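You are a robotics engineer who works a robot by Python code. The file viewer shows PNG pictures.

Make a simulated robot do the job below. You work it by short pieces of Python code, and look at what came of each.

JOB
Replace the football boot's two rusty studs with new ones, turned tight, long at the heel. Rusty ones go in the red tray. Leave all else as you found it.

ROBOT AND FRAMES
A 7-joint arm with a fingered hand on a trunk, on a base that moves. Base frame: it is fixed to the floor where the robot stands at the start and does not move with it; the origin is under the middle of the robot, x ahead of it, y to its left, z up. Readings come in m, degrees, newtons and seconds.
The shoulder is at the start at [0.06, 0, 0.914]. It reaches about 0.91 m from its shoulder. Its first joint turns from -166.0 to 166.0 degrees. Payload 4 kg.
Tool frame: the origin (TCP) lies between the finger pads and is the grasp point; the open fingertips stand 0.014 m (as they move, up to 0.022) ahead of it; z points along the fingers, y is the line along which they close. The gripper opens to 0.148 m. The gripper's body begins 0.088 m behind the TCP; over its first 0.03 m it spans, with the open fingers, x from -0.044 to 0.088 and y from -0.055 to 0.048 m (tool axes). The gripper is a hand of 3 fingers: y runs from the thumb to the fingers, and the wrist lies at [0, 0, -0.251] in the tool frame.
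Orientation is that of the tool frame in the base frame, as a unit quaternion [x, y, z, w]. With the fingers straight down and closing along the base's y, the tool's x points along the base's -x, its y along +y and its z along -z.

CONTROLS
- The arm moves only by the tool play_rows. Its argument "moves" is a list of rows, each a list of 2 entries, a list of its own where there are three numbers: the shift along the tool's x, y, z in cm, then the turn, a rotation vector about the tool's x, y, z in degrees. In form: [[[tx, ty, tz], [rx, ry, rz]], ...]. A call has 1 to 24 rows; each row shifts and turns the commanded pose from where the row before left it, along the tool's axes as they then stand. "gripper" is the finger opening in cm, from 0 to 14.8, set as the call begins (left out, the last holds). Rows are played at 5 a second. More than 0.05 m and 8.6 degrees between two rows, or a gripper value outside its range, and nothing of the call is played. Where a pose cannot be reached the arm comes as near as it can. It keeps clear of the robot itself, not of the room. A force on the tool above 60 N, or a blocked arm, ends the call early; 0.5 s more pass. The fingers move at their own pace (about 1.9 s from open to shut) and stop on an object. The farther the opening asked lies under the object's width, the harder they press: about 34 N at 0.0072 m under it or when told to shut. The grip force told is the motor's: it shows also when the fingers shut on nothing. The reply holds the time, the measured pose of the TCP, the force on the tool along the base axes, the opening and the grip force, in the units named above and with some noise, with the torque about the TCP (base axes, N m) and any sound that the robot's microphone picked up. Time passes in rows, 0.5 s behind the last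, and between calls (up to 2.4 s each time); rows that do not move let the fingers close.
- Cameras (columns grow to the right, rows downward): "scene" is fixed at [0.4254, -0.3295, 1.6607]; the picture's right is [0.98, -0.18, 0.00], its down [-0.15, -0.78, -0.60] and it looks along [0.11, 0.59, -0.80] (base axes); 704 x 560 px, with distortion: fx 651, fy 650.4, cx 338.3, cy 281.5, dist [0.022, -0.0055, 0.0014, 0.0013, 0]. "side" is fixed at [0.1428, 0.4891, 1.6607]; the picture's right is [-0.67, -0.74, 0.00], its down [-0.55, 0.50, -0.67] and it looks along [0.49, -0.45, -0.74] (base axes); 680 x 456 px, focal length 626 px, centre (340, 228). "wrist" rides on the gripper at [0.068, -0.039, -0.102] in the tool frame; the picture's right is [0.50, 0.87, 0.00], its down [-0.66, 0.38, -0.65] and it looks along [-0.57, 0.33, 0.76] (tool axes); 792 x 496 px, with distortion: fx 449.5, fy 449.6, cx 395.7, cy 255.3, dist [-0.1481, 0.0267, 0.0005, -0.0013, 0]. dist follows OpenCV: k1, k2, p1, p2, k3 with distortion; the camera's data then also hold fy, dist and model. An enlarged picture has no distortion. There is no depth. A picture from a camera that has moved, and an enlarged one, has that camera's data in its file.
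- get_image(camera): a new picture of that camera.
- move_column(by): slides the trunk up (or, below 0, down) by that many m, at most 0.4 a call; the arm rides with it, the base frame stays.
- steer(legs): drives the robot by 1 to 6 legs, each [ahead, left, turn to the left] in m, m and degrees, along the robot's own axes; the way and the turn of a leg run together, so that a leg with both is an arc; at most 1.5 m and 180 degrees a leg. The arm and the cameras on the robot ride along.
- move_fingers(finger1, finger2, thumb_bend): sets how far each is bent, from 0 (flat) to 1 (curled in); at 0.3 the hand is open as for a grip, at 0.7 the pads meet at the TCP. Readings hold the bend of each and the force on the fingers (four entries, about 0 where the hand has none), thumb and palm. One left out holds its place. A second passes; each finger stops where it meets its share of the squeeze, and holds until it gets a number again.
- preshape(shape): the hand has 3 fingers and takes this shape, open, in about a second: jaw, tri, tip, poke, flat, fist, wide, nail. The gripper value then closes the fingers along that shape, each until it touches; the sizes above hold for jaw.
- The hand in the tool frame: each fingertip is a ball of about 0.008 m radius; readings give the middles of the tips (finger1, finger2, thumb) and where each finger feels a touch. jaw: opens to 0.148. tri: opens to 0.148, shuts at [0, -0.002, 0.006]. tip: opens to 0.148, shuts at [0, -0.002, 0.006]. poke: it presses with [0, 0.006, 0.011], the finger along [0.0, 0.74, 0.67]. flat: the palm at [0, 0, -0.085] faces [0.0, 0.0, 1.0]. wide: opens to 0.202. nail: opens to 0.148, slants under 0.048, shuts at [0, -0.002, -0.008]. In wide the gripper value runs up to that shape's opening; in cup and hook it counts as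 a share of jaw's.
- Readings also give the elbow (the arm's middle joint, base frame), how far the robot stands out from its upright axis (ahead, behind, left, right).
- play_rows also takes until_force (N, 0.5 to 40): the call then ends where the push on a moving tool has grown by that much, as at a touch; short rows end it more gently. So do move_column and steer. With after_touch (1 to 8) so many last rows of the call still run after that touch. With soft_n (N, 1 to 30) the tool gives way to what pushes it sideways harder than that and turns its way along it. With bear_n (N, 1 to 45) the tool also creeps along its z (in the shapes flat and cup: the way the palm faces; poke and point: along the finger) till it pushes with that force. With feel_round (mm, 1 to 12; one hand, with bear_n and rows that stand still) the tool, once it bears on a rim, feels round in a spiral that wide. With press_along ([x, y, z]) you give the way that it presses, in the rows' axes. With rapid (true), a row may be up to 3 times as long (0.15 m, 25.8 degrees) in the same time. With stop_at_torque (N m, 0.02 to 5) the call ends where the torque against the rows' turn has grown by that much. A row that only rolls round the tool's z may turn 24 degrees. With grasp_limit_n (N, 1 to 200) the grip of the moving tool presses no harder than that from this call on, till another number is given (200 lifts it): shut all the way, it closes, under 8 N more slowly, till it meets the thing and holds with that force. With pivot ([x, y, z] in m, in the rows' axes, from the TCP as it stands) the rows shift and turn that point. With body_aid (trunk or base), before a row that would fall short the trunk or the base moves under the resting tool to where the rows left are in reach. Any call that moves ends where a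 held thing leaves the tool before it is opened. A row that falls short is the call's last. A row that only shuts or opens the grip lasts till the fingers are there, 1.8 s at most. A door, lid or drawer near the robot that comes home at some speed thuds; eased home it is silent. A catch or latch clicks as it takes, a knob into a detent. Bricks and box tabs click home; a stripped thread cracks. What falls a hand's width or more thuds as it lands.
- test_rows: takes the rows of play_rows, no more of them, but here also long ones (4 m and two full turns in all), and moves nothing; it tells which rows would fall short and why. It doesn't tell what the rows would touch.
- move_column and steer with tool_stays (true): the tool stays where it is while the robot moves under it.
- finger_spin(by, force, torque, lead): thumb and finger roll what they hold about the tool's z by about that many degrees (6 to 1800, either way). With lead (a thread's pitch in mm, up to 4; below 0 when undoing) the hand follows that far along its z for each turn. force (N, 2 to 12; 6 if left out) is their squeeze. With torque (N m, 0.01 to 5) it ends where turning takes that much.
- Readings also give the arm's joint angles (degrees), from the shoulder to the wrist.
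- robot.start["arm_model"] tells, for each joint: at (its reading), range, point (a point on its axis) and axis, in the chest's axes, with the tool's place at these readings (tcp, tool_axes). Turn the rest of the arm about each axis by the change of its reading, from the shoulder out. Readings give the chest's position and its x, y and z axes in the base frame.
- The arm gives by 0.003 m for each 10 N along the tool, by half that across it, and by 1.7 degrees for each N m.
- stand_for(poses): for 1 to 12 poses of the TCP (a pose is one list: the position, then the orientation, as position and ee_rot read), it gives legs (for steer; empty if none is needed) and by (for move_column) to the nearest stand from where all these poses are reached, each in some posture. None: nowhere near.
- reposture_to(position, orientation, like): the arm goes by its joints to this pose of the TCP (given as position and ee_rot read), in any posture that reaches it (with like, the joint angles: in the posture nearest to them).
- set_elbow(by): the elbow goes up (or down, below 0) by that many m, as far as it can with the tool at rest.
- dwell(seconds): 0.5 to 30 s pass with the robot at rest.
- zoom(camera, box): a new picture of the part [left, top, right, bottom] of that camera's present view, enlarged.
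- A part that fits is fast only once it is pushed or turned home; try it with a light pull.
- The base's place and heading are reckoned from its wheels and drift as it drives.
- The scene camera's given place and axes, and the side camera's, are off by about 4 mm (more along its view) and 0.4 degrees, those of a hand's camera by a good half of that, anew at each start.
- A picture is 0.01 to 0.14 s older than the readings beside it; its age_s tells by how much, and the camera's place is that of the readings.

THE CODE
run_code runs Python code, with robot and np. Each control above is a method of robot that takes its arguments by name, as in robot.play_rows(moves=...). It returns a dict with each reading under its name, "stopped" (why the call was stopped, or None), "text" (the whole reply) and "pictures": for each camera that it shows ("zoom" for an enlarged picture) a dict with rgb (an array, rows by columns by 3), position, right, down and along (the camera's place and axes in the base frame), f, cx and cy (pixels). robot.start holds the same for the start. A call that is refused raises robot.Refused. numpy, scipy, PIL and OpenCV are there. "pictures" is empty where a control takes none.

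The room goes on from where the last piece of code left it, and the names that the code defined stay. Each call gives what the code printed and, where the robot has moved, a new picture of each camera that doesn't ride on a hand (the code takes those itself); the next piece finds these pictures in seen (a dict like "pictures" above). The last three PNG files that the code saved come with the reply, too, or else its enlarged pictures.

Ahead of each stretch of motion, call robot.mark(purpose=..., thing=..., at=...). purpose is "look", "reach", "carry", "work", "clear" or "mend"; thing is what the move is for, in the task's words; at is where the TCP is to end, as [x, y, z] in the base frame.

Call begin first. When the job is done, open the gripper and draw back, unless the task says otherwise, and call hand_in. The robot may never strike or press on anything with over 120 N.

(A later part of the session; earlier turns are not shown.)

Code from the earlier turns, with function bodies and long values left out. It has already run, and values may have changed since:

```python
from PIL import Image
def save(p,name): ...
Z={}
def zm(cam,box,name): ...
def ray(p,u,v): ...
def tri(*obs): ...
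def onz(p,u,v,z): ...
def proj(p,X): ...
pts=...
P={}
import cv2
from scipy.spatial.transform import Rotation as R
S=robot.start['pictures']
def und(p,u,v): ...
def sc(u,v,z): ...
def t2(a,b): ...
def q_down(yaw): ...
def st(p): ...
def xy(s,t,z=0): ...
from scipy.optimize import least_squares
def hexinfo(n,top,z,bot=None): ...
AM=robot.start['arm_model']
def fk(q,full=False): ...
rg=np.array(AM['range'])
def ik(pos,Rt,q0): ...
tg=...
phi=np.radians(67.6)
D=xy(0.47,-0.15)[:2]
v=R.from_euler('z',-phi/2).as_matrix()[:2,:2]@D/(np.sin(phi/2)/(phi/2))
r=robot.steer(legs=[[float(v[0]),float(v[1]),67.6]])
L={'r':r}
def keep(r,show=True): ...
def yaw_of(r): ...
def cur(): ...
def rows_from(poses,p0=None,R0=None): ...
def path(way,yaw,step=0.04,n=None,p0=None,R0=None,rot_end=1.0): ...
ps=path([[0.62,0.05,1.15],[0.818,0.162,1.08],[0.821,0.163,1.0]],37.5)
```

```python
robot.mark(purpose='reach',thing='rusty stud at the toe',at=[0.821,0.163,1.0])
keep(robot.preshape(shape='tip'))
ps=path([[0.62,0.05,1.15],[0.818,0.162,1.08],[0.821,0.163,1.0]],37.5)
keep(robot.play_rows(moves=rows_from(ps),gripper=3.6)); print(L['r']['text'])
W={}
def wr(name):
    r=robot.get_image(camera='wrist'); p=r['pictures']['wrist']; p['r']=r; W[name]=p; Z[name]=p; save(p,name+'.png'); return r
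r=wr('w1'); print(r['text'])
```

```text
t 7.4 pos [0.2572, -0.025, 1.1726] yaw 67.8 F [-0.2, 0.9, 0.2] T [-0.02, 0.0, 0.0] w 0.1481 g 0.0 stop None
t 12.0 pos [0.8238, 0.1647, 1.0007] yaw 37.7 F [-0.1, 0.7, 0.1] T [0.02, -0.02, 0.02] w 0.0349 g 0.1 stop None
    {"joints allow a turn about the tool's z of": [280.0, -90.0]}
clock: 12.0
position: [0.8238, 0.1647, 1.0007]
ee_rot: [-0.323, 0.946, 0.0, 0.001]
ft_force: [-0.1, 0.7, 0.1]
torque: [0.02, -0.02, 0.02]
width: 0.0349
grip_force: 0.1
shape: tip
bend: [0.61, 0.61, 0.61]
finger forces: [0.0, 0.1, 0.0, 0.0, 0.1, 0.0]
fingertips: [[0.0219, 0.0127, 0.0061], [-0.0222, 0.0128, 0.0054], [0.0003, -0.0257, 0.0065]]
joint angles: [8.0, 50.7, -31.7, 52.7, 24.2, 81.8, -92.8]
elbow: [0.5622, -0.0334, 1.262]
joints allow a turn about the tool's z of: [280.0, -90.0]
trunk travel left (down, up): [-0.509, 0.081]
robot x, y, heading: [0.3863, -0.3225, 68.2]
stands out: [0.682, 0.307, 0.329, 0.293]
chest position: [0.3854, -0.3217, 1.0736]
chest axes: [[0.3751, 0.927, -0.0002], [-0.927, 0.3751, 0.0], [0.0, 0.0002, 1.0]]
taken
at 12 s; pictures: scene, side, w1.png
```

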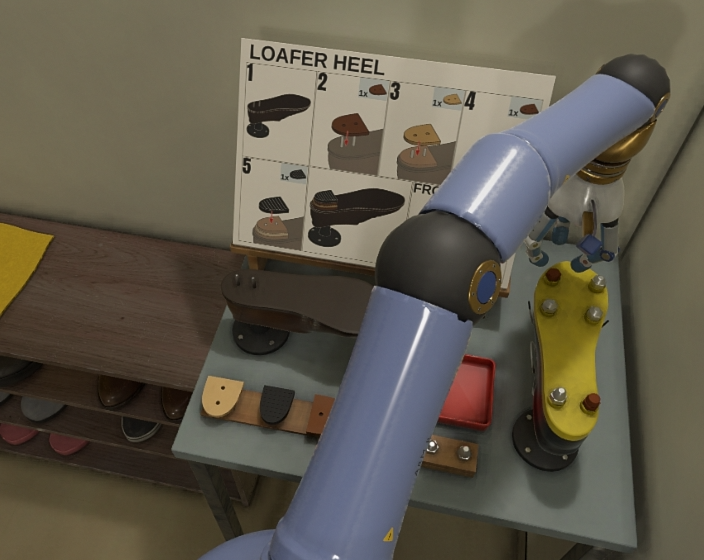

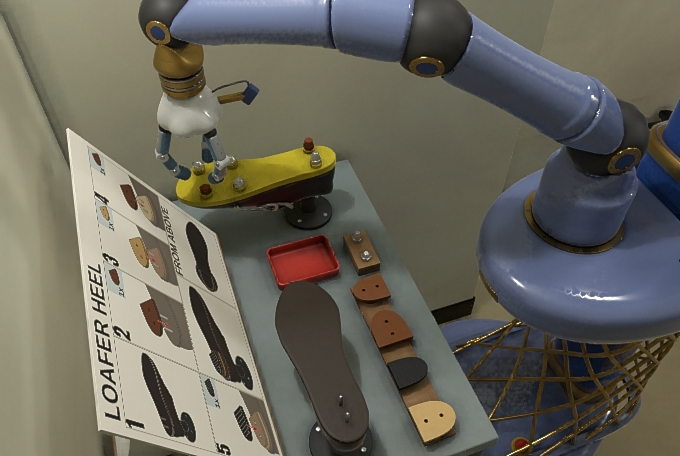

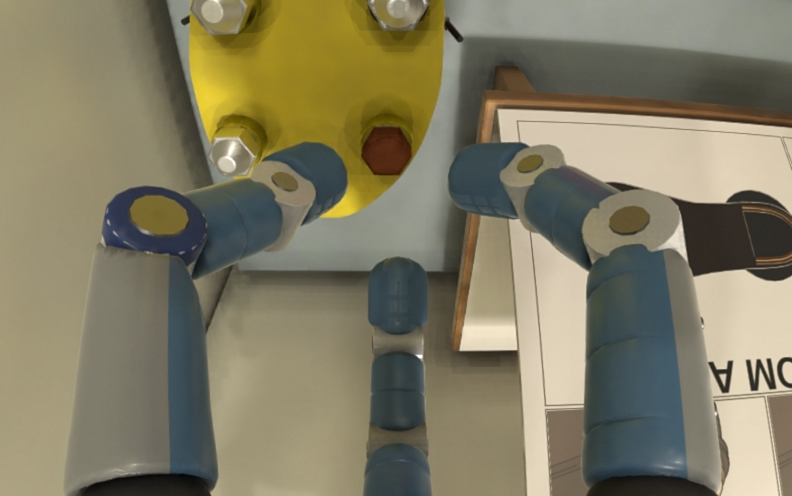

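```python
zm('wrist',[320,105,452,190],'e1')
zm('scene',[510,215,630,315],'e2')
zm('side',[140,130,260,210],'e3')
p=W['w1']; print({k:v for k,v in p.items() if k not in('rgb','r')}); print(r.keys())
```

```text
e1 {'position': array([0.7928, 0.0923, 1.1017]), 'right': array([-0.9248,  0.3803, -0.0019]), 'down': array([0.2863, 0.6995, 0.6548]), 'along': array([ 0.2503,  0.6051, -0.7558]), 'f': 2544.9, 'cx': 451.7, 'cy': 868.9, 'age_s': 0.129} (498, 792, 3)
e2 {'position': array([ 0.4254, -0.3295,  1.6607]), 'right': array([ 0.9832, -0.1825,  0.    ]), 'down': array([-0.1454, -0.7836, -0.604 ]), 'along': array([ 0.1102,  0.5939, -0.797 ]), 'f': 3673.6, 'cx': -949.5, 'cy': 374.9, 'age_s': 0.115} (563, 704, 3)
e3 {'position': array([0.1428, 0.4891, 1.6607]), 'right': array([-0.6714, -0.7411,  0.    ]), 'down': array([-0.5518,  0.4999, -0.6675]), 'along': array([ 0.4947, -0.4482, -0.7446]), 'f': 3549.7, 'cx': 1133.3, 'cy': 556.7, 'age_s': 0.1} (456, 680, 3)
{'position': array([0.7928, 0.0923, 1.1017]), 'right': array([-0.9248,  0.3803, -0.0019]), 'down': array([0.2863, 0.6995, 0.6548]), 'along': array([ 0.2503,  0.6051, -0.7558]), 'f': 449.5, 'cx': 395.7, 'cy': 255.3, 'fy': 449.6, 'dist': array([-0.1481,  0.0267,  0.0005, -0.0013,  0.    ]), 'model': 'radial', 'age_s': 0.129}
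dict_keys(['stopped', 'text', 'taken', 'pictures'])
at 12 s; pictures: e1.png, e2.png, e3.png
```

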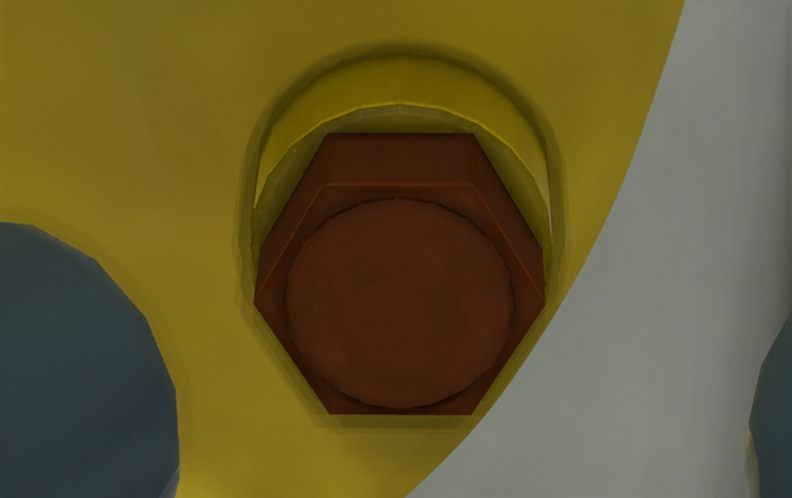

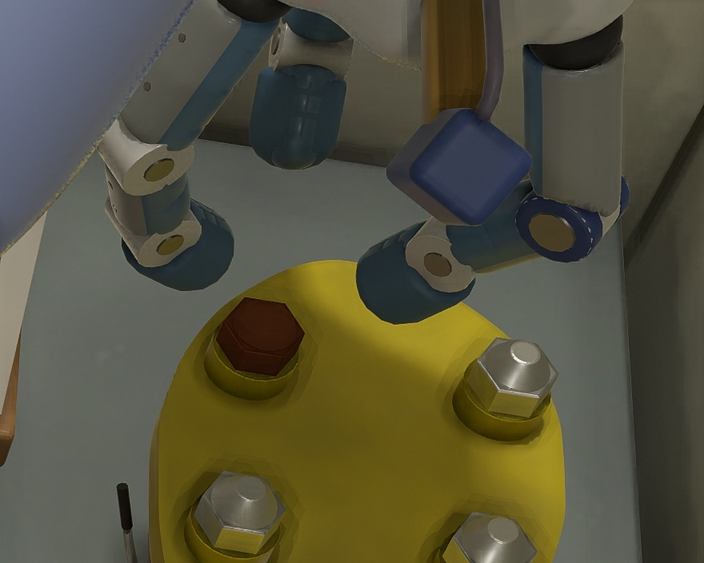

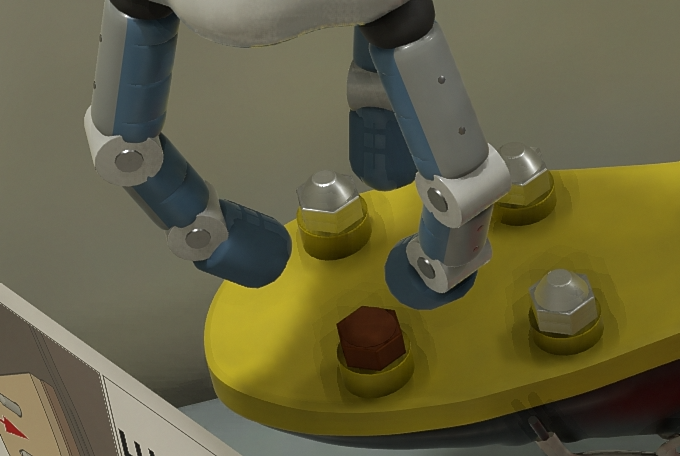

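```python
def fithex(n,pts,a=0.009815,x0=None,ang0=37.5):
    # pts: list of (corner index k, dz, u, v); corner k at angle ang+60k
    def f(x):
        return np.concatenate([proj(n,x[:3]+[a*np.cos(np.radians(x[3]+60*k)),a*np.sin(np.radians(x[3]+60*k)),dz])-[u,v] for k,dz,u,v in pts])
    s=least_squares(f,np.r_[x0,ang0],x_scale=[.001,.001,.001,1]); return s.x,np.round(s.fun,1)
# image right = -s ; image down = +t. corner k=0 at angle -22.4 (+s) -> image left
x,e=fithex('e1',[(0,0,254,301),(1,0,330,413),(2,0,472,414),(3,0,545,302),(4,0,473,186),(5,0,326,185)],x0=[0.82,0.16,0.949],ang0=-22.4); print(x,e)
for z in [0.945,0.947,0.949,0.951]: print(z,onz('e1',400,300,z))
p0,R0=cur(); tips=np.array(L['r']['fingertips']); TW=p0+R0.apply(tips); print(TW)
zm('wrist',[250,120,550,340],'e4')
def draw(n,Xs,rad=0.008,out=None):
    im=np.ascontiguousarray(np.asarray(Z[n]['rgb']).astype(np.uint8)).copy()
    for X in Xs:
        u,v=proj(n,X); d=(X-Z[n]['position'])@Z[n]['along']
        cv2.circle(im,(int(u*16),int(v*16)),int(16*Z[n]['f']*rad/d),(255,60,60),1,cv2.LINE_AA,4); cv2.circle(im,(int(u),int(v)),2,(255,255,255),-1)
    Image.fromarray(im).save((out or n)+'.png')
for n in ['e4','e2','e3']: draw(n,TW)
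```

```text
[  0.8281   0.1682   0.9468 -22.6924] [ 0.6  0.7  0.5 -0.9 -0.7 -1.   0.4  1.5  1.2 -0.2 -2.1 -0.2]
0.945 [0.8284 0.1689 0.945 ]
0.947 [0.828  0.1679 0.947 ]
0.949 [0.8275 0.1669 0.949 ]
0.951 [0.8271 0.166  0.951 ]
[[0.7987 0.1614 0.9946]
 [0.8335 0.1884 0.9953]
 [0.8393 0.1442 0.9942]]
e4 {'position': array([0.7928, 0.0923, 1.1017]), 'right': array([-0.9248,  0.3803, -0.0019]), 'down': array([0.2863, 0.6995, 0.6548]), 'along': array([ 0.2503,  0.6051, -0.7558]), 'f': 988.0, 'cx': 385.2, 'cy': 307.5, 'age_s': 0.129} (498, 792, 3)
at 12 s; pictures: e4.png, e2.png, e3.png
```

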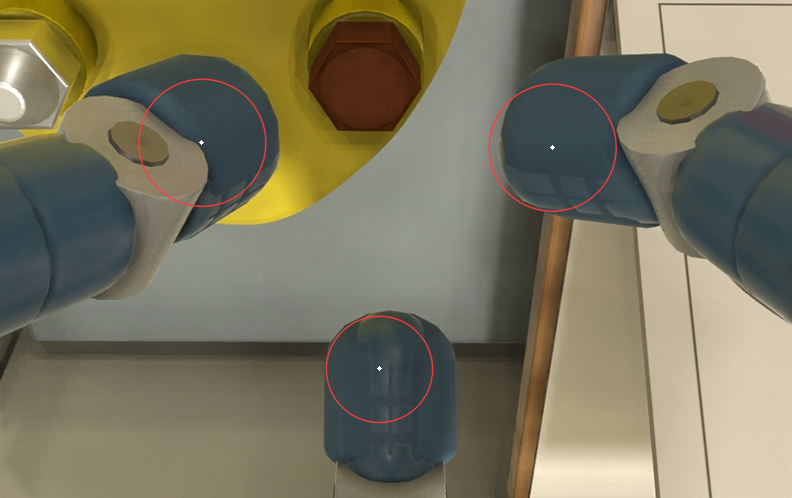

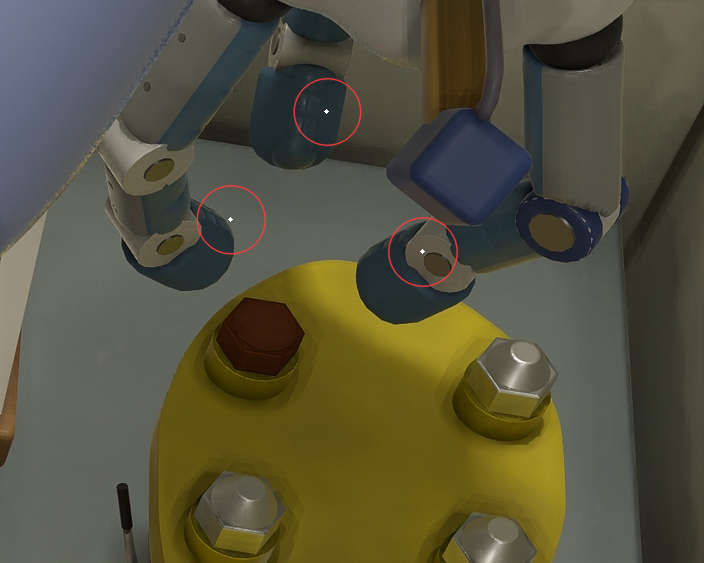

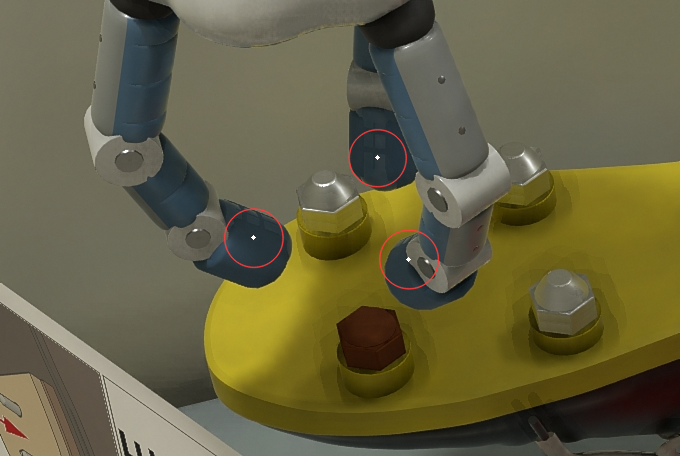

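```python
print(tri(('e2',262+30,325-25),('e3',369-5,328-8)))
x,e=fithex('e1',[(k,0,u-11.5*2545/988*0.8,v) for k,u,v in [(0,254,301),(1,330,413),(2,472,414),(3,545,302),(4,473,186),(5,326,185)]],x0=[0.82,0.16,0.949],ang0=-22.4); print(x,e)
# scale check by the stud pattern
for n,uv in {'toeR':(226,162),'midR':(211,13)}.items(): print(n,onz(W['w1'],*und(W['w1'],*uv),0.953),P[n])
print('midL',P['midL'])
zm('wrist',[90,130,350,293],'e5');zm('wrist',[440,130,700,293],'e6');zm('wrist',[270,250,530,496],'e7')
```

```text
(array([0.827 , 0.1648, 0.9532]), [0.0, 0.0])
[  0.8296   0.1676   0.9468 -22.8845] [ 0.6  0.3  0.9 -1.1 -0.3 -0.8  0.4  2.   0.9  0.  -2.4 -0.4]
toeR [0.8838 0.1435 0.953 ] [0.879  0.1404 0.9551]
midR [0.8573 0.0964 0.953 ] [0.852  0.0921 0.9549]
midL [0.7984 0.1142 0.9551]
e5 {'position': array([0.7928, 0.0923, 1.1017]), 'right': array([-0.9248,  0.3803, -0.0019]), 'down': array([0.2863, 0.6995, 0.6548]), 'along': array([ 0.2503,  0.6051, -0.7558]), 'f': 1240.9, 'cx': 918.3, 'cy': 381.8, 'age_s': 0.129} (498, 792, 3)
e6 {'position': array([0.7928, 0.0923, 1.1017]), 'right': array([-0.9248,  0.3803, -0.0019]), 'down': array([0.2863, 0.6995, 0.6548]), 'along': array([ 0.2503,  0.6051, -0.7558]), 'f': 1231.1, 'cx': -121.7, 'cy': 381.4, 'age_s': 0.129} (498, 792, 3)
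e7 {'position': array([0.7928, 0.0923, 1.1017]), 'right': array([-0.9248,  0.3803, -0.0019]), 'down': array([0.2863, 0.6995, 0.6548]), 'along': array([ 0.2503,  0.6051, -0.7558]), 'f': 858.7, 'cx': 386.2, 'cy': 10.2, 'age_s': 0.129} (498, 792, 3)
at 12 s; pictures: e5.png, e6.png, e7.png
```

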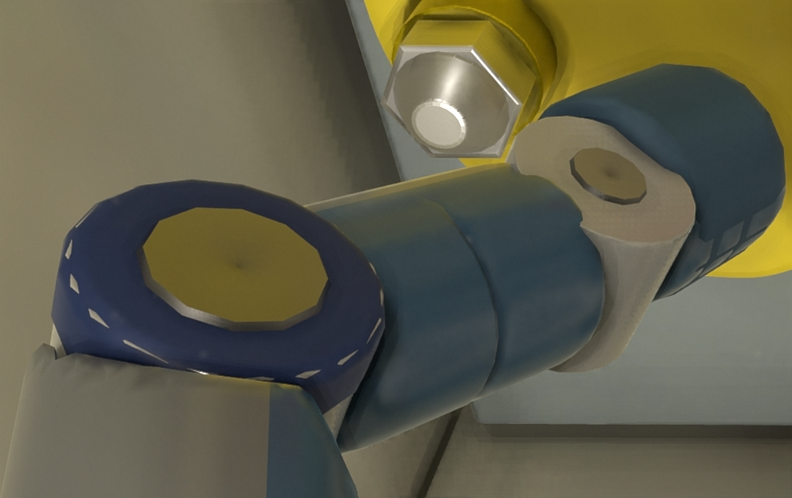

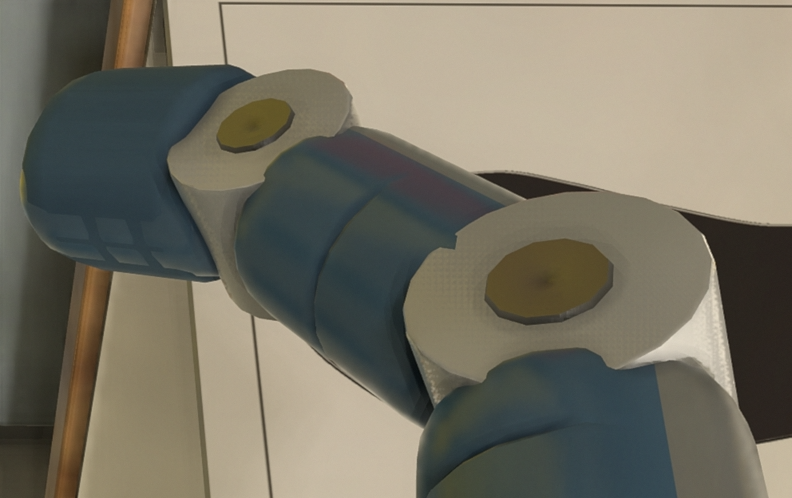

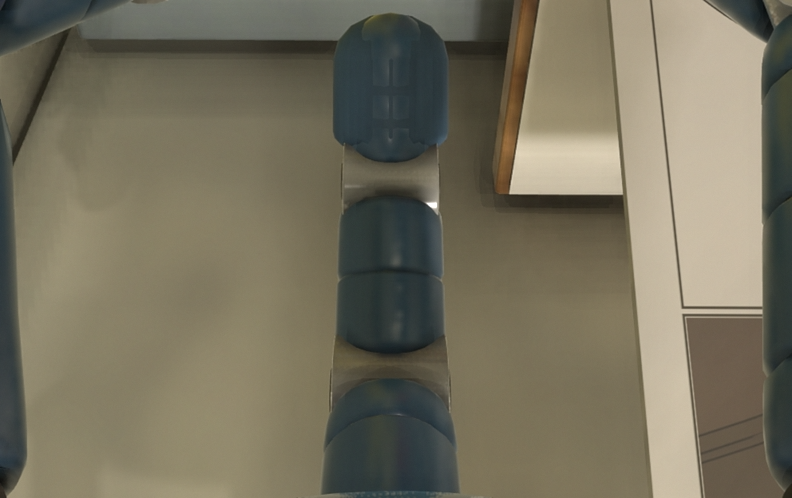

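```python
def camof(n):
    p=Z[n]
    if np.allclose(p['position'],S['scene']['position']): return 0
    if np.allclose(p['position'],S['side']['position']): return 1
    return 2
def corrected(n,c):
    # c: 18 camera errors (own axes: shift m, turn rad) + 3 odometry (x,y,heading)
    p=Z[n] if isinstance(n,str) else n; i=camof(n) if isinstance(n,str) else 2
    A=np.array([p['right'],p['down'],p['along']]).T
    U,_,Vt=np.linalg.svd(A);A=U@Vt
    pos=p['position']+A@c[6*i:6*i+3]; A=A@R.from_rotvec(c[6*i+3:6*i+6]).as_matrix()
    if i<2:
        Ro=R.from_euler('z',c[20]).as_matrix(); b=np.array([0.386,-0.322,0]); pos=Ro@(pos-b)+b+[c[18],c[19],0]; A=Ro@A
    q=dict(p); q.update(position=pos,right=A[:,0],down=A[:,1],along=A[:,2]); return q
# tool pose belonging to the wrist picture
CAMT=np.array([0.068,-0.039,-0.102])
rr=robot.start; Rs=R.from_quat(rr['ee_rot']); pw=S['wrist']
AT=Rs.inv().as_matrix()@np.array([pw['right'],pw['down'],pw['along']]).T; print(AT.T, Rs.inv().apply(pw['position']-rr['position']))
print(R0.inv().apply(W['w1']['position']-p0))
FA={'f1':30,'f2':150,'th':270}
def disc(f,side,r,z,l):
    a=np.radians(FA[f]); er=np.array([np.cos(a),np.sin(a),0]); el=np.array([-np.sin(a),np.cos(a),0])
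    return p0+R0.apply(er*r+el*l*side+[0,0,z])
# side +1: towards larger tool angle
DO=[('th',1,'mT','e5',237,263),('th',1,'mT','e2',552,234),('th',1,'d','e5',610,172),('th',1,'d','e2',437,264),
('f1',-1,'m','e6',547,280),('f1',-1,'m','e2',159,169),('f1',-1,'d','e6',254,125),('f1',-1,'d','e2',170,243),
('f1',1,'m','e3',437,194),('f1',1,'d','e3',427,267),('f2',-1,'m','e3',129,160),('f2',-1,'d','e3',198,238)]
PO={k:list(v) for k,v in pts.items() if 'rust' not in k}
PO['toeR'].append(('e5',438,124))
names=list(PO)
HX=[('e1',[(0,254,301),(1,330,413),(2,472,414),(3,545,302),(4,473,186),(5,326,185)]),
    ('d1',[(2,317,154),(1,427,171),(0,481,254),(5,423,320),(4,313,305),(3,260,222)]),
    ('b1',[(3,253,333),(2,213,323),(1,206,298),(0,237,285),(5,273,288)][1:2])]
HX=HX[:2]
sig=np.r_[[.004,.004,.006]+[np.radians(.3)]*3,[.004,.004,.006]+[np.radians(.3)]*3,[.0022,.0022,.0033]+[np.radians(.18)]*3,.005,.005,np.radians(.5)]
def res(x):
    c=x[:21]; g=x[21:28]; hx=x[28:33]; X=x[33:].reshape(-1,3); out=[c/sig]; C={}
    def cam(n):
        if n not in C: C[n]=corrected(n,c)
        return C[n]
    def add(n,Xp,u,v,s=0.00025):
        q=cam(n); d=(Xp-q['position'])@q['along']; out.append((proj(q,Xp)-[u,v])*d/q['f']/s)
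    for f,sd,j,n,u,v in DO:
        add(n,disc(f,sd,*(g[0:3] if j=='d' else (g[3:6] if j=='m' else [g[3],g[4],g[6]]))),u,v,0.0004)
    for k,Xp in zip(names,X):
        for n,u,v in PO[k]: add(n,Xp,u,v,0.0004)
    for n,l in HX:
        for k,u,v in l: a=np.radians(hx[3]+60*k); add(n,hx[:3]+hx[4]*np.array([np.cos(a),np.sin(a),0]),u,v,0.00015)
    add('e3',hx[:3],369,328,0.0006)
    out.append([(hx[4]-0.009815)/0.00005])
    return np.concatenate(out)
x0=np.r_[np.zeros(21),0.04,-0.005,0.009,0.06,-0.03,0.01,0.011,0.828,0.168,0.949,-22.4,0.0098,np.concatenate([P[k] for k in names])]
sol=least_squares(res,x0,x_scale=np.where(np.arange(len(x0))==31,1,0.001)); x=sol.x; CC=x[:21]
cov=np.linalg.inv(sol.jac.T@sol.jac); sd=np.sqrt(np.diag(cov))
print('cost',sol.cost,len(sol.fun)); print(np.round(CC/sig,2)); print('g',x[21:28],sd[21:28]); print('hex',x[28:33],sd[28:33])
PP=dict(zip(names,x[33:].reshape(-1,3)))
for k in names: print(k,PP[k])
print(np.round(sol.fun[21:45],1))
for n in ['e4','e2','e3']:
    Z[n+'c']=corrected(n,CC); draw(n+'c',[p0+R0.apply([0.0255*np.cos(np.radians(a)),0.0255*np.sin(np.radians(a)),0.006]) for a in FA.values()])
```

```text
[[ 0.4995  0.8663 -0.0009]
 [-0.6561  0.3776 -0.6535]
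 [-0.5657  0.327   0.757 ]] [ 0.0685 -0.0403 -0.1028]
[ 0.0686 -0.0384 -0.1011]
cost 160.87079093596367 118
[-0.06 -0.86  0.54 -0.06  0.3   0.68 -0.33  0.8   0.78  0.25  0.95 -0.47
 -0.76 -0.19 -0.99  1.29 -2.49  1.37  0.21  1.63 -1.89]
g [ 0.039  -0.0069  0.0067  0.0542 -0.0419  0.0106  0.0122] [0.0003 0.0026 0.0006 0.0004 0.0025 0.0006 0.0008]
hex [  0.8293   0.1637   0.9497 -23.2547   0.0098] [0.0003 0.0004 0.0027 0.3145 0.    ]
toeR [0.8845 0.1397 0.9561]
midL [0.8035 0.1152 0.9564]
midR [0.8564 0.0922 0.9561]
heelL [ 0.7604 -0.0126  0.9635]
new_short [0.6196 0.002  0.8379]
new_long [ 0.6593 -0.0158  0.845 ]
blk1 [0.6113 0.0271 0.8239]
blk2 [ 0.6836 -0.0052  0.8235]
blk3 [ 0.6673 -0.0411  0.8241]
blk4 [ 0.5953 -0.009   0.8236]
blk4b [ 0.5953 -0.009   0.8036]
[ 4.2  0.9 -4.2 -3.5 -4.3 -4.3  4.2  7.6  4.9  0.  -0.5  0.4 -3.6  5.4
  1.1 -2.  -0.2  2.1 -0.7 -2.5 -3.8  0.6  4.4 -0.6]
at 12 s; pictures: e4c.png, e2c.png, e3c.png
```

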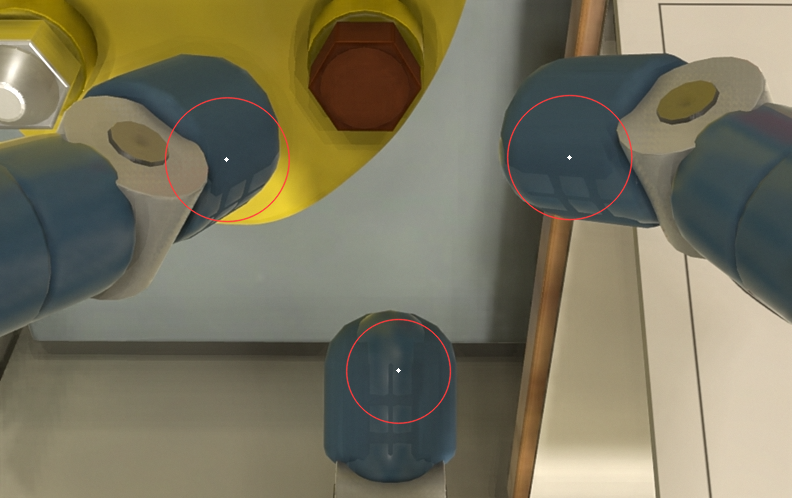

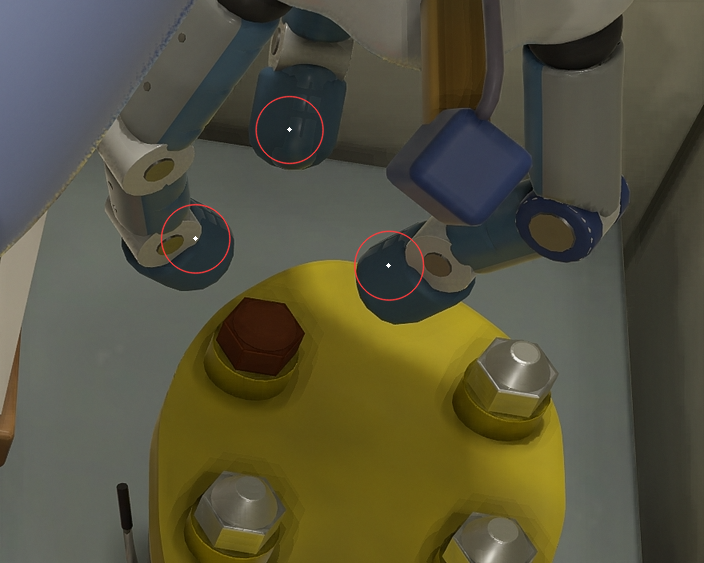

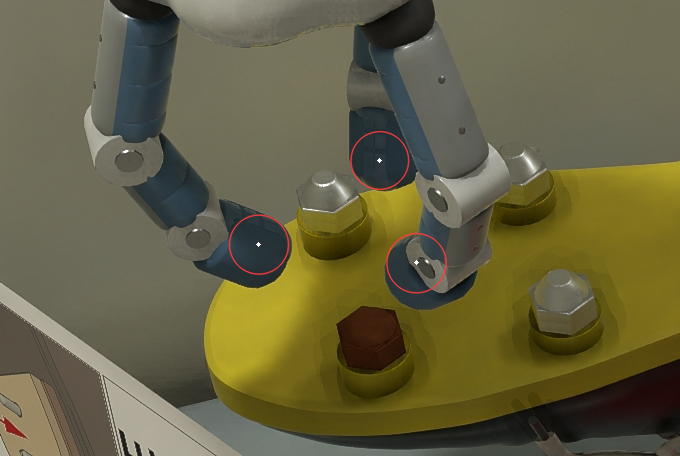

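```python
cs=[robot.get_image(camera='wrist')['pictures']['wrist'] for i in range(12)]
pos=np.array([c['position'] for c in cs]); print(pos.mean(0),pos.std(0)); print(np.mean([c['along'] for c in cs],0),np.std([c['along'] for c in cs],0))
DO=[('th',1,'mT','e5',237,263),('th',1,'mT','e2',552,234),('th',1,'dT','e5',610,172),('th',1,'dT','e2',437,264),
('f1',-1,'m','e6',547,280),('f1',-1,'m','e2',159,169),('f1',-1,'d','e6',254,125),('f1',-1,'d','e2',170,243),
('f1',1,'m','e3',437,194),('f1',1,'d','e3',427,267),('f2',-1,'m','e3',129,160),('f2',-1,'d','e3',198,238)]
def res(x):
    c=x[:21]; g=x[21:33]; hx=x[33:38]; X=x[38:].reshape(-1,3); out=[c/sig]; C={}
    def cam(n):
        if n not in C: C[n]=corrected(n,c)
        return C[n]
    def add(n,Xp,u,v,s=0.00025):
        q=cam(n); d=(Xp-q['position'])@q['along']; out.append((proj(q,Xp)-[u,v])*d/q['f']/s)
    for f,sd,j,n,u,v in DO:
        i=['d','m','dT','mT'].index(j); add(n,disc(f,sd,*g[3*i:3*i+3]),u,v,0.0004)
    for k,Xp in zip(names,X):
        for n,u,v in PO[k]: add(n,Xp,u,v,0.0004)
    for n,l in HX:
        for k,u,v in l: a=np.radians(hx[3]+60*k); add(n,hx[:3]+hx[4]*np.array([np.cos(a),np.sin(a),0]),u,v,0.00015)
    add('e3',hx[:3],369,328,0.0006)
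    out.append([(hx[4]-0.009815)/0.00005])
    return np.concatenate(out)
x0=np.r_[np.zeros(21),[0.04,-0.005,0.009,0.06,-0.03,0.01]*2,0.828,0.168,0.949,-22.4,0.0098,np.concatenate([P[k] for k in names])]
sol=least_squares(res,x0,x_scale=np.where(np.arange(len(x0))==36,1,0.001)); x=sol.x; CC=x[:21]
cov=np.linalg.inv(sol.jac.T@sol.jac); sd=np.sqrt(np.diag(cov))
print('cost',sol.cost,len(sol.fun)); print(np.round(CC/sig,2)); print('g',x[21:33].reshape(4,3)); print('hex',x[33:38],sd[33:38])
PP=dict(zip(names,x[38:].reshape(-1,3)))
for k in names: print(k,PP[k])
print(np.round(sol.fun[21:45],1))
for n in ['e4','e2','e3']:
    Z[n+'c']=corrected(n,CC); draw(n+'c',[p0+R0.apply([0.0255*np.cos(np.radians(a)),0.0255*np.sin(np.radians(a)),0.006]) for a in FA.values()])
```

```text
[0.7928 0.0923 1.1017] [0. 0. 0.]
[ 0.2503  0.6051 -0.7558] [0. 0. 0.]
cost 14.649376763294415 118
[ 0.53 -0.44 -0.13  0.48  0.24  0.38  0.14  0.47  0.13 -0.11 -0.04  0.23
 -0.82 -0.43 -0.6   0.67 -0.32  0.2   0.34  0.36 -0.46]
g [[ 0.0413 -0.0061  0.0078]
 [ 0.0532 -0.0387  0.0088]
 [ 0.0363 -0.0125  0.0098]
 [ 0.0555 -0.0385  0.0095]]
hex [  0.8289   0.1649   0.9482 -22.6858   0.0098] [0.0004 0.0005 0.0027 0.3246 0.    ]
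toeR [0.8845 0.1413 0.9547]
midL [0.8034 0.1156 0.9547]
midR [0.857  0.0932 0.9545]
heelL [ 0.7618 -0.0137  0.9611]
new_short [ 0.6202 -0.0003  0.8339]
new_long [ 0.6604 -0.0177  0.841 ]
blk1 [0.6115 0.025  0.8199]
blk2 [ 0.6848 -0.0066  0.8195]
blk3 [ 0.6689 -0.043   0.8198]
blk4 [ 0.5958 -0.0116  0.8193]
blk4b [ 0.5959 -0.0115  0.799 ]
[ 0.1 -0.3  0.2 -0.3  0.2 -0.   0.1  0.   0.1  0.8  0.3  0.   0.1  0.3
 -0.3  1.3 -0.1  1.5 -0.  -0.8 -0.1 -0.7  0.1 -0.3]
at 12 s; pictures: e4c.png, e2c.png, e3c.png
```

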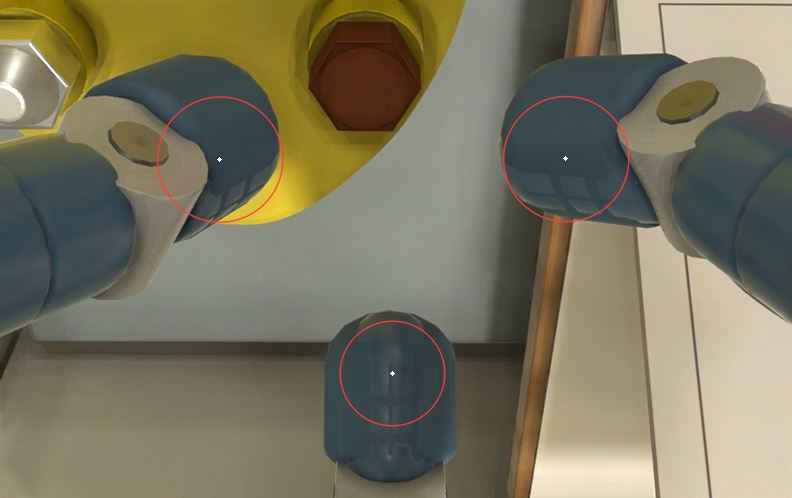

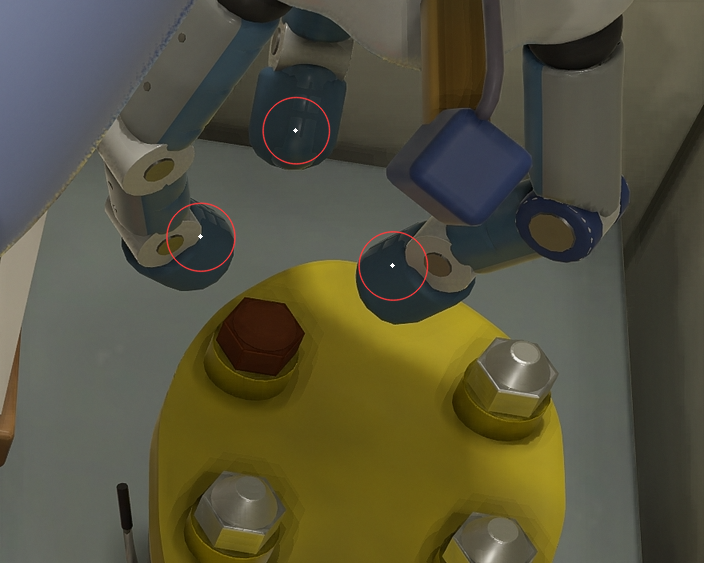

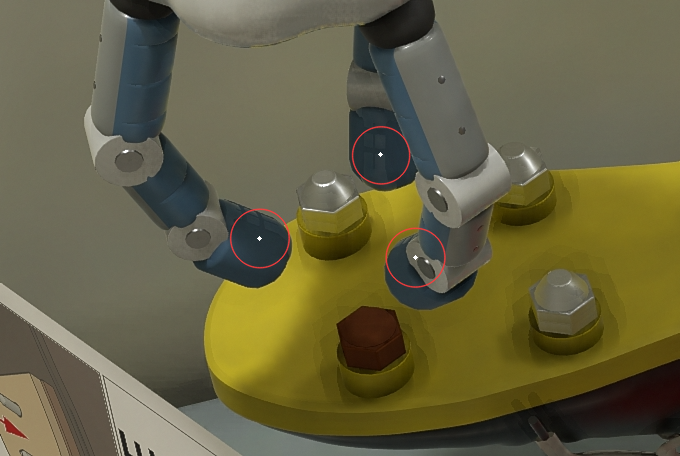

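```python
TOE=np.array([0.8289,0.1649,0.9565])
robot.mark(purpose='reach',thing='rusty stud at the toe',at=list(TOE))
ps=path([[0.8289,0.1649,0.985],TOE],37.4,n=5)
keep(robot.play_rows(moves=rows_from(ps),gripper=2.7,until_force=4)); print(L['r']['fingertips'])
zm('wrist',[300,130,500,300],'f1'); zm('side',[170,160,240,210],'f2'); zm('scene',[523,250,583,298],'f3')
```

```text
t 14.2 pos [0.8266, 0.1648, 0.9558] yaw 37.2 F [0.3, -0.6, -0.2] T [-0.01, 0.0, 0.03] w 0.0269 g 0.0 stop None
    {"joints allow a turn about the tool's z of": [280.0, -90.0]}
[[0.0191, 0.0106, 0.0055], [-0.0175, 0.0099, 0.0065], [-0.0002, -0.021, 0.0053]]
f1 {'position': array([0.7951, 0.0927, 1.0584]), 'right': array([-0.9227,  0.3855, -0.0022]), 'down': array([0.2901, 0.698 , 0.6547]), 'along': array([ 0.254 ,  0.6035, -0.7559]), 'f': 1293.6, 'cx': 382.7, 'cy': 368.4, 'age_s': 0.107} (498, 792, 3)
f2 {'position': array([0.1428, 0.4891, 1.6607]), 'right': array([-0.6714, -0.7411,  0.    ]), 'down': array([-0.5518,  0.4999, -0.6675]), 'along': array([ 0.4947, -0.4482, -0.7446]), 'f': 5713.0, 'cx': 1571.2, 'cy': 620.2, 'age_s': 0.112} (456, 680, 3)
f3 {'position': array([ 0.4254, -0.3295,  1.6607]), 'right': array([ 0.9832, -0.1825,  0.    ]), 'down': array([-0.1454, -0.7836, -0.604 ]), 'along': array([ 0.1102,  0.5939, -0.797 ]), 'f': 7644.3, 'cx': -2159.7, 'cy': 370.2, 'age_s': 0.093} (563, 704, 3)
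at 14 s; pictures: scene, side, f1.png, f2.png, f3.png
```

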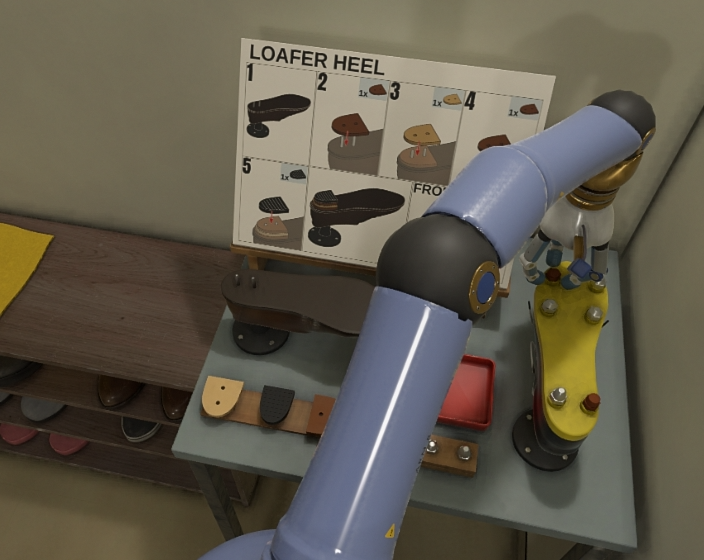

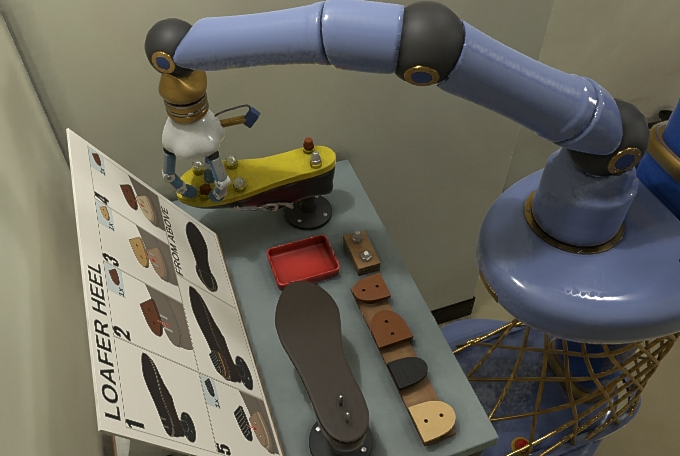

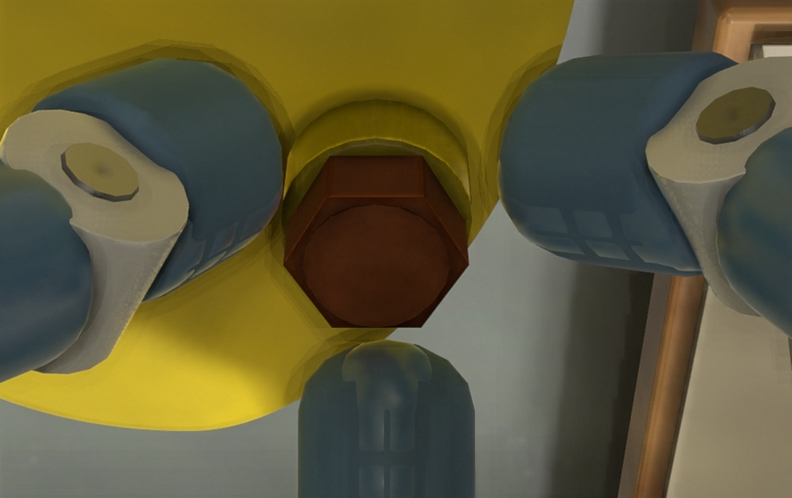

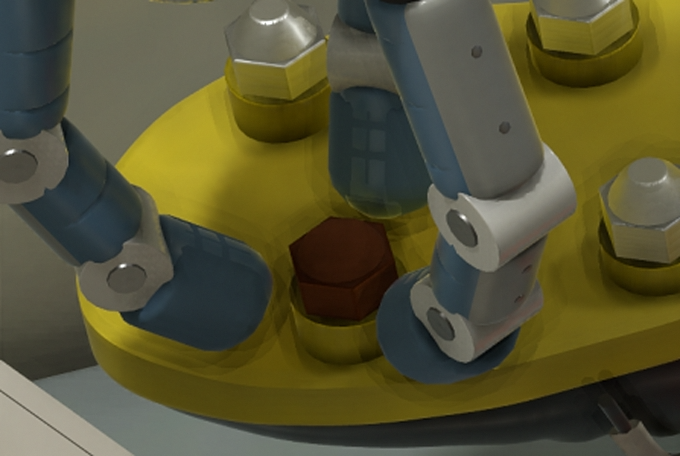

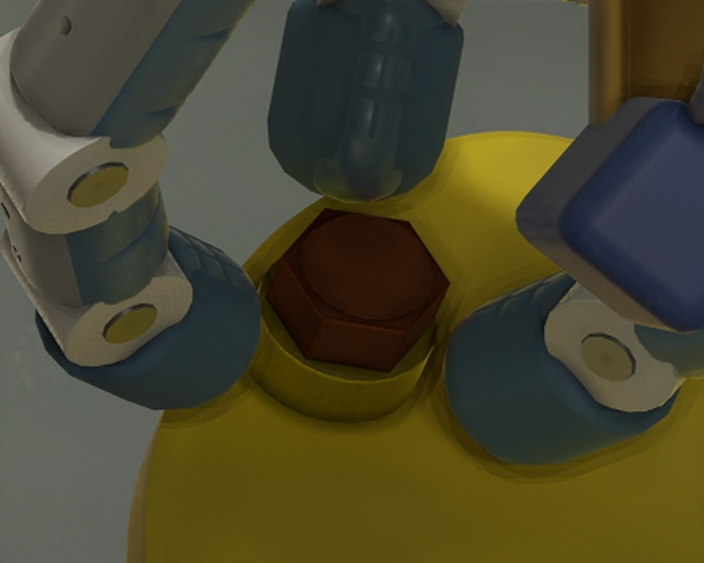

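```python
qc=corrected('w1',CC)
CT=R0.inv().apply(qc['position']-p0); AT=R0.inv().as_matrix()@np.array([qc['right'],qc['down'],qc['along']]).T
print(CT,AT.T)
def tcam(n):
    q=dict(Z[n]); q.update(position=CT,right=AT[:,0],down=AT[:,1],along=AT[:,2]); return q
def fithexT(n,uv,a=0.009815,z0=0.006,ks=range(6),ang0=240,fixz=None):
    q=tcam(n)
    def f(x):
        c=np.array([x[0],x[1],x[2] if fixz is None else fixz])
        return np.concatenate([proj(q,c+[a*np.cos(np.radians(x[3]-60*k)),a*np.sin(np.radians(x[3]-60*k)),0])-w for k,w in zip(ks,uv)])
    s=least_squares(f,[0,0,z0,ang0],x_scale=[.001,.001,.001,1]); return s.x,np.round(s.fun,1)
print(fithexT('e1',[(254,301),(330,413),(472,414),(545,302),(473,186),(326,185)],z0=0.05))
print(fithexT('f1',[(284,265),(332,326),(421,327),(468,265),(423,197),(330,196)]))
print(L['r']['text'])
def fkpose(r):
    p,Rm=fk(r['joint angles']); A=np.array(r['chest axes']).T; return np.array(r['chest position'])+A@p
print(fkpose(L['r']))
```

```text
[ 0.0695 -0.041  -0.102 ] [[ 0.4982  0.8671  0.0007]
 [-0.6571  0.378  -0.6522]
 [-0.5658  0.3244  0.758 ]]
(array([ -0.0044,  -0.0027,   0.0533, 240.4754]), array([ 0.7,  0.7,  0.5, -0.7, -0.7, -0.9,  0.3,  1.5,  1.2, -0.4, -2. ,
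       -0.3]))
(array([ -0.0017,  -0.0009,   0.0099, 240.3273]), array([ 0.4, -0.9,  0.1,  0.3, -0.5, -0.4,  0.3, -0.3,  1.3,  0.3, -1.5,
        1. ]))
clock: 14.2
position: [0.8266, 0.1648, 0.9558]
ee_rot: [-0.319, 0.948, 0.0, 0.0]
ft_force: [0.3, -0.6, -0.2]
torque: [-0.01, 0.0, 0.03]
width: 0.0269
grip_force: 0.0
shape: tip
bend: [0.63, 0.63, 0.62]
finger forces: [0.1, 0.0, 0.1, 0.0, 0.1, 0.0]
fingertips: [[0.0191, 0.0106, 0.0055], [-0.0175, 0.0099, 0.0065], [-0.0002, -0.021, 0.0053]]
joint angles: [8.1, 52.8, -30.5, 56.6, 24.6, 76.0, -93.2]
elbow: [0.567, -0.0288, 1.2516]
joints allow a turn about the tool's z of: [280.0, -90.0]
trunk travel left (down, up): [-0.509, 0.081]
robot x, y, heading: [0.3862, -0.3224, 68.2]
stands out: [0.679, 0.307, 0.328, 0.293]
chest position: [0.3854, -0.3217, 1.0736]
chest axes: [[0.3751, 0.927, -0.0001], [-0.927, 0.3751, 0.0], [0.0, 0.0001, 1.0]]
[0.827  0.1656 0.9561]
at 14 s; pictures: none, as the robot has not moved
```

```python
keep(robot.play_rows(moves=[[[-0.17,-0.09,0.2],[0,0,0.3]]]))
keep(robot.play_rows(moves=[[[0,0,0],[0,0,0]]]*3,gripper=1.45)); print(L['r']['text'])
zm('wrist',[300,130,500,300],'f1'); zm('side',[170,160,240,210],'f2'); zm('scene',[523,250,583,298],'f3')
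```

```text
t 14.8 pos [0.8276, 0.1653, 0.9528] yaw 37.3 F [-0.4, 0.1, 0.4] T [0.01, -0.02, 0.01] w 0.0269 g 0.1 stop None
    {"joints allow a turn about the tool's z of": [280.0, -90.0]}
t 16.8 pos [0.8284, 0.1664, 0.9523] yaw 37.3 F [0.1, 1.1, -2.2] T [0.03, 0.03, -0.01] w 0.0176 g 12.2 stop None
    {'mean force': [0.38, 0.18, -0.18], 'touch': [[0.009, 0.0038, 0.0045], [-0.0082, 0.0038, 0.0046], [0.0012, -0.0099, 0.005]], "joints allow a turn about the tool's z of": [280.0, -90.0]}
clock: 16.8
position: [0.8284, 0.1664, 0.9523]
ee_rot: [-0.32, 0.948, 0.0, 0.0]
ft_force: [0.1, 1.1, -2.2]
mean force: [0.38, 0.18, -0.18]
torque: [0.03, 0.03, -0.01]
width: 0.0176
grip_force: 12.2
shape: tip
bend: [0.66, 0.67, 0.65]
finger forces: [9.7, 9.3, 0.0, 0.0, 9.3, 0.0]
fingertips: [[0.0131, 0.0076, 0.0052], [-0.0124, 0.0074, 0.0049], [0.0003, -0.0165, 0.0049]]
touch: [[0.009, 0.0038, 0.0045], [-0.0082, 0.0038, 0.0046], [0.0012, -0.0099, 0.005]]
joint angles: [8.3, 53.2, -30.4, 56.3, 24.7, 75.9, -93.3]
elbow: [0.5674, -0.0283, 1.2508]
joints allow a turn about the tool's z of: [280.0, -90.0]
trunk travel left (down, up): [-0.509, 0.081]
robot x, y, heading: [0.3862, -0.3224, 68.2]
stands out: [0.677, 0.307, 0.328, 0.293]
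chest position: [0.3856, -0.3213, 1.0736]
chest axes: [[0.375, 0.927, -0.0006], [-0.927, 0.375, 0.0001], [0.0003, 0.0005, 1.0]]
f1 {'position': array([0.7982, 0.0931, 1.0556]), 'right': array([-0.9221,  0.3868, -0.0016]), 'down': array([0.2919, 0.6985, 0.6534]), 'along': array([ 0.254 ,  0.6021, -0.757 ]), 'f': 1293.6, 'cx': 382.7, 'cy': 368.4, 'age_s': 0.126} (498, 792, 3)
f2 {'position': array([0.1428, 0.4891, 1.6607]), 'right': array([-0.6714, -0.7411,  0.    ]), 'down': array([-0.5518,  0.4999, -0.6675]), 'along': array([ 0.4947, -0.4482, -0.7446]), 'f': 5713.0, 'cx': 1571.2, 'cy': 620.2, 'age_s': 0.097} (456, 680, 3)
f3 {'position': array([ 0.4254, -0.3295,  1.6607]), 'right': array([ 0.9832, -0.1825,  0.    ]), 'down': array([-0.1454, -0.7836, -0.604 ]), 'along': array([ 0.1102,  0.5939, -0.797 ]), 'f': 7644.3, 'cx': -2159.7, 'cy': 370.2, 'age_s': 0.112} (563, 704, 3)
at 17 s; pictures: scene, side, f1.png, f2.png, f3.png
```

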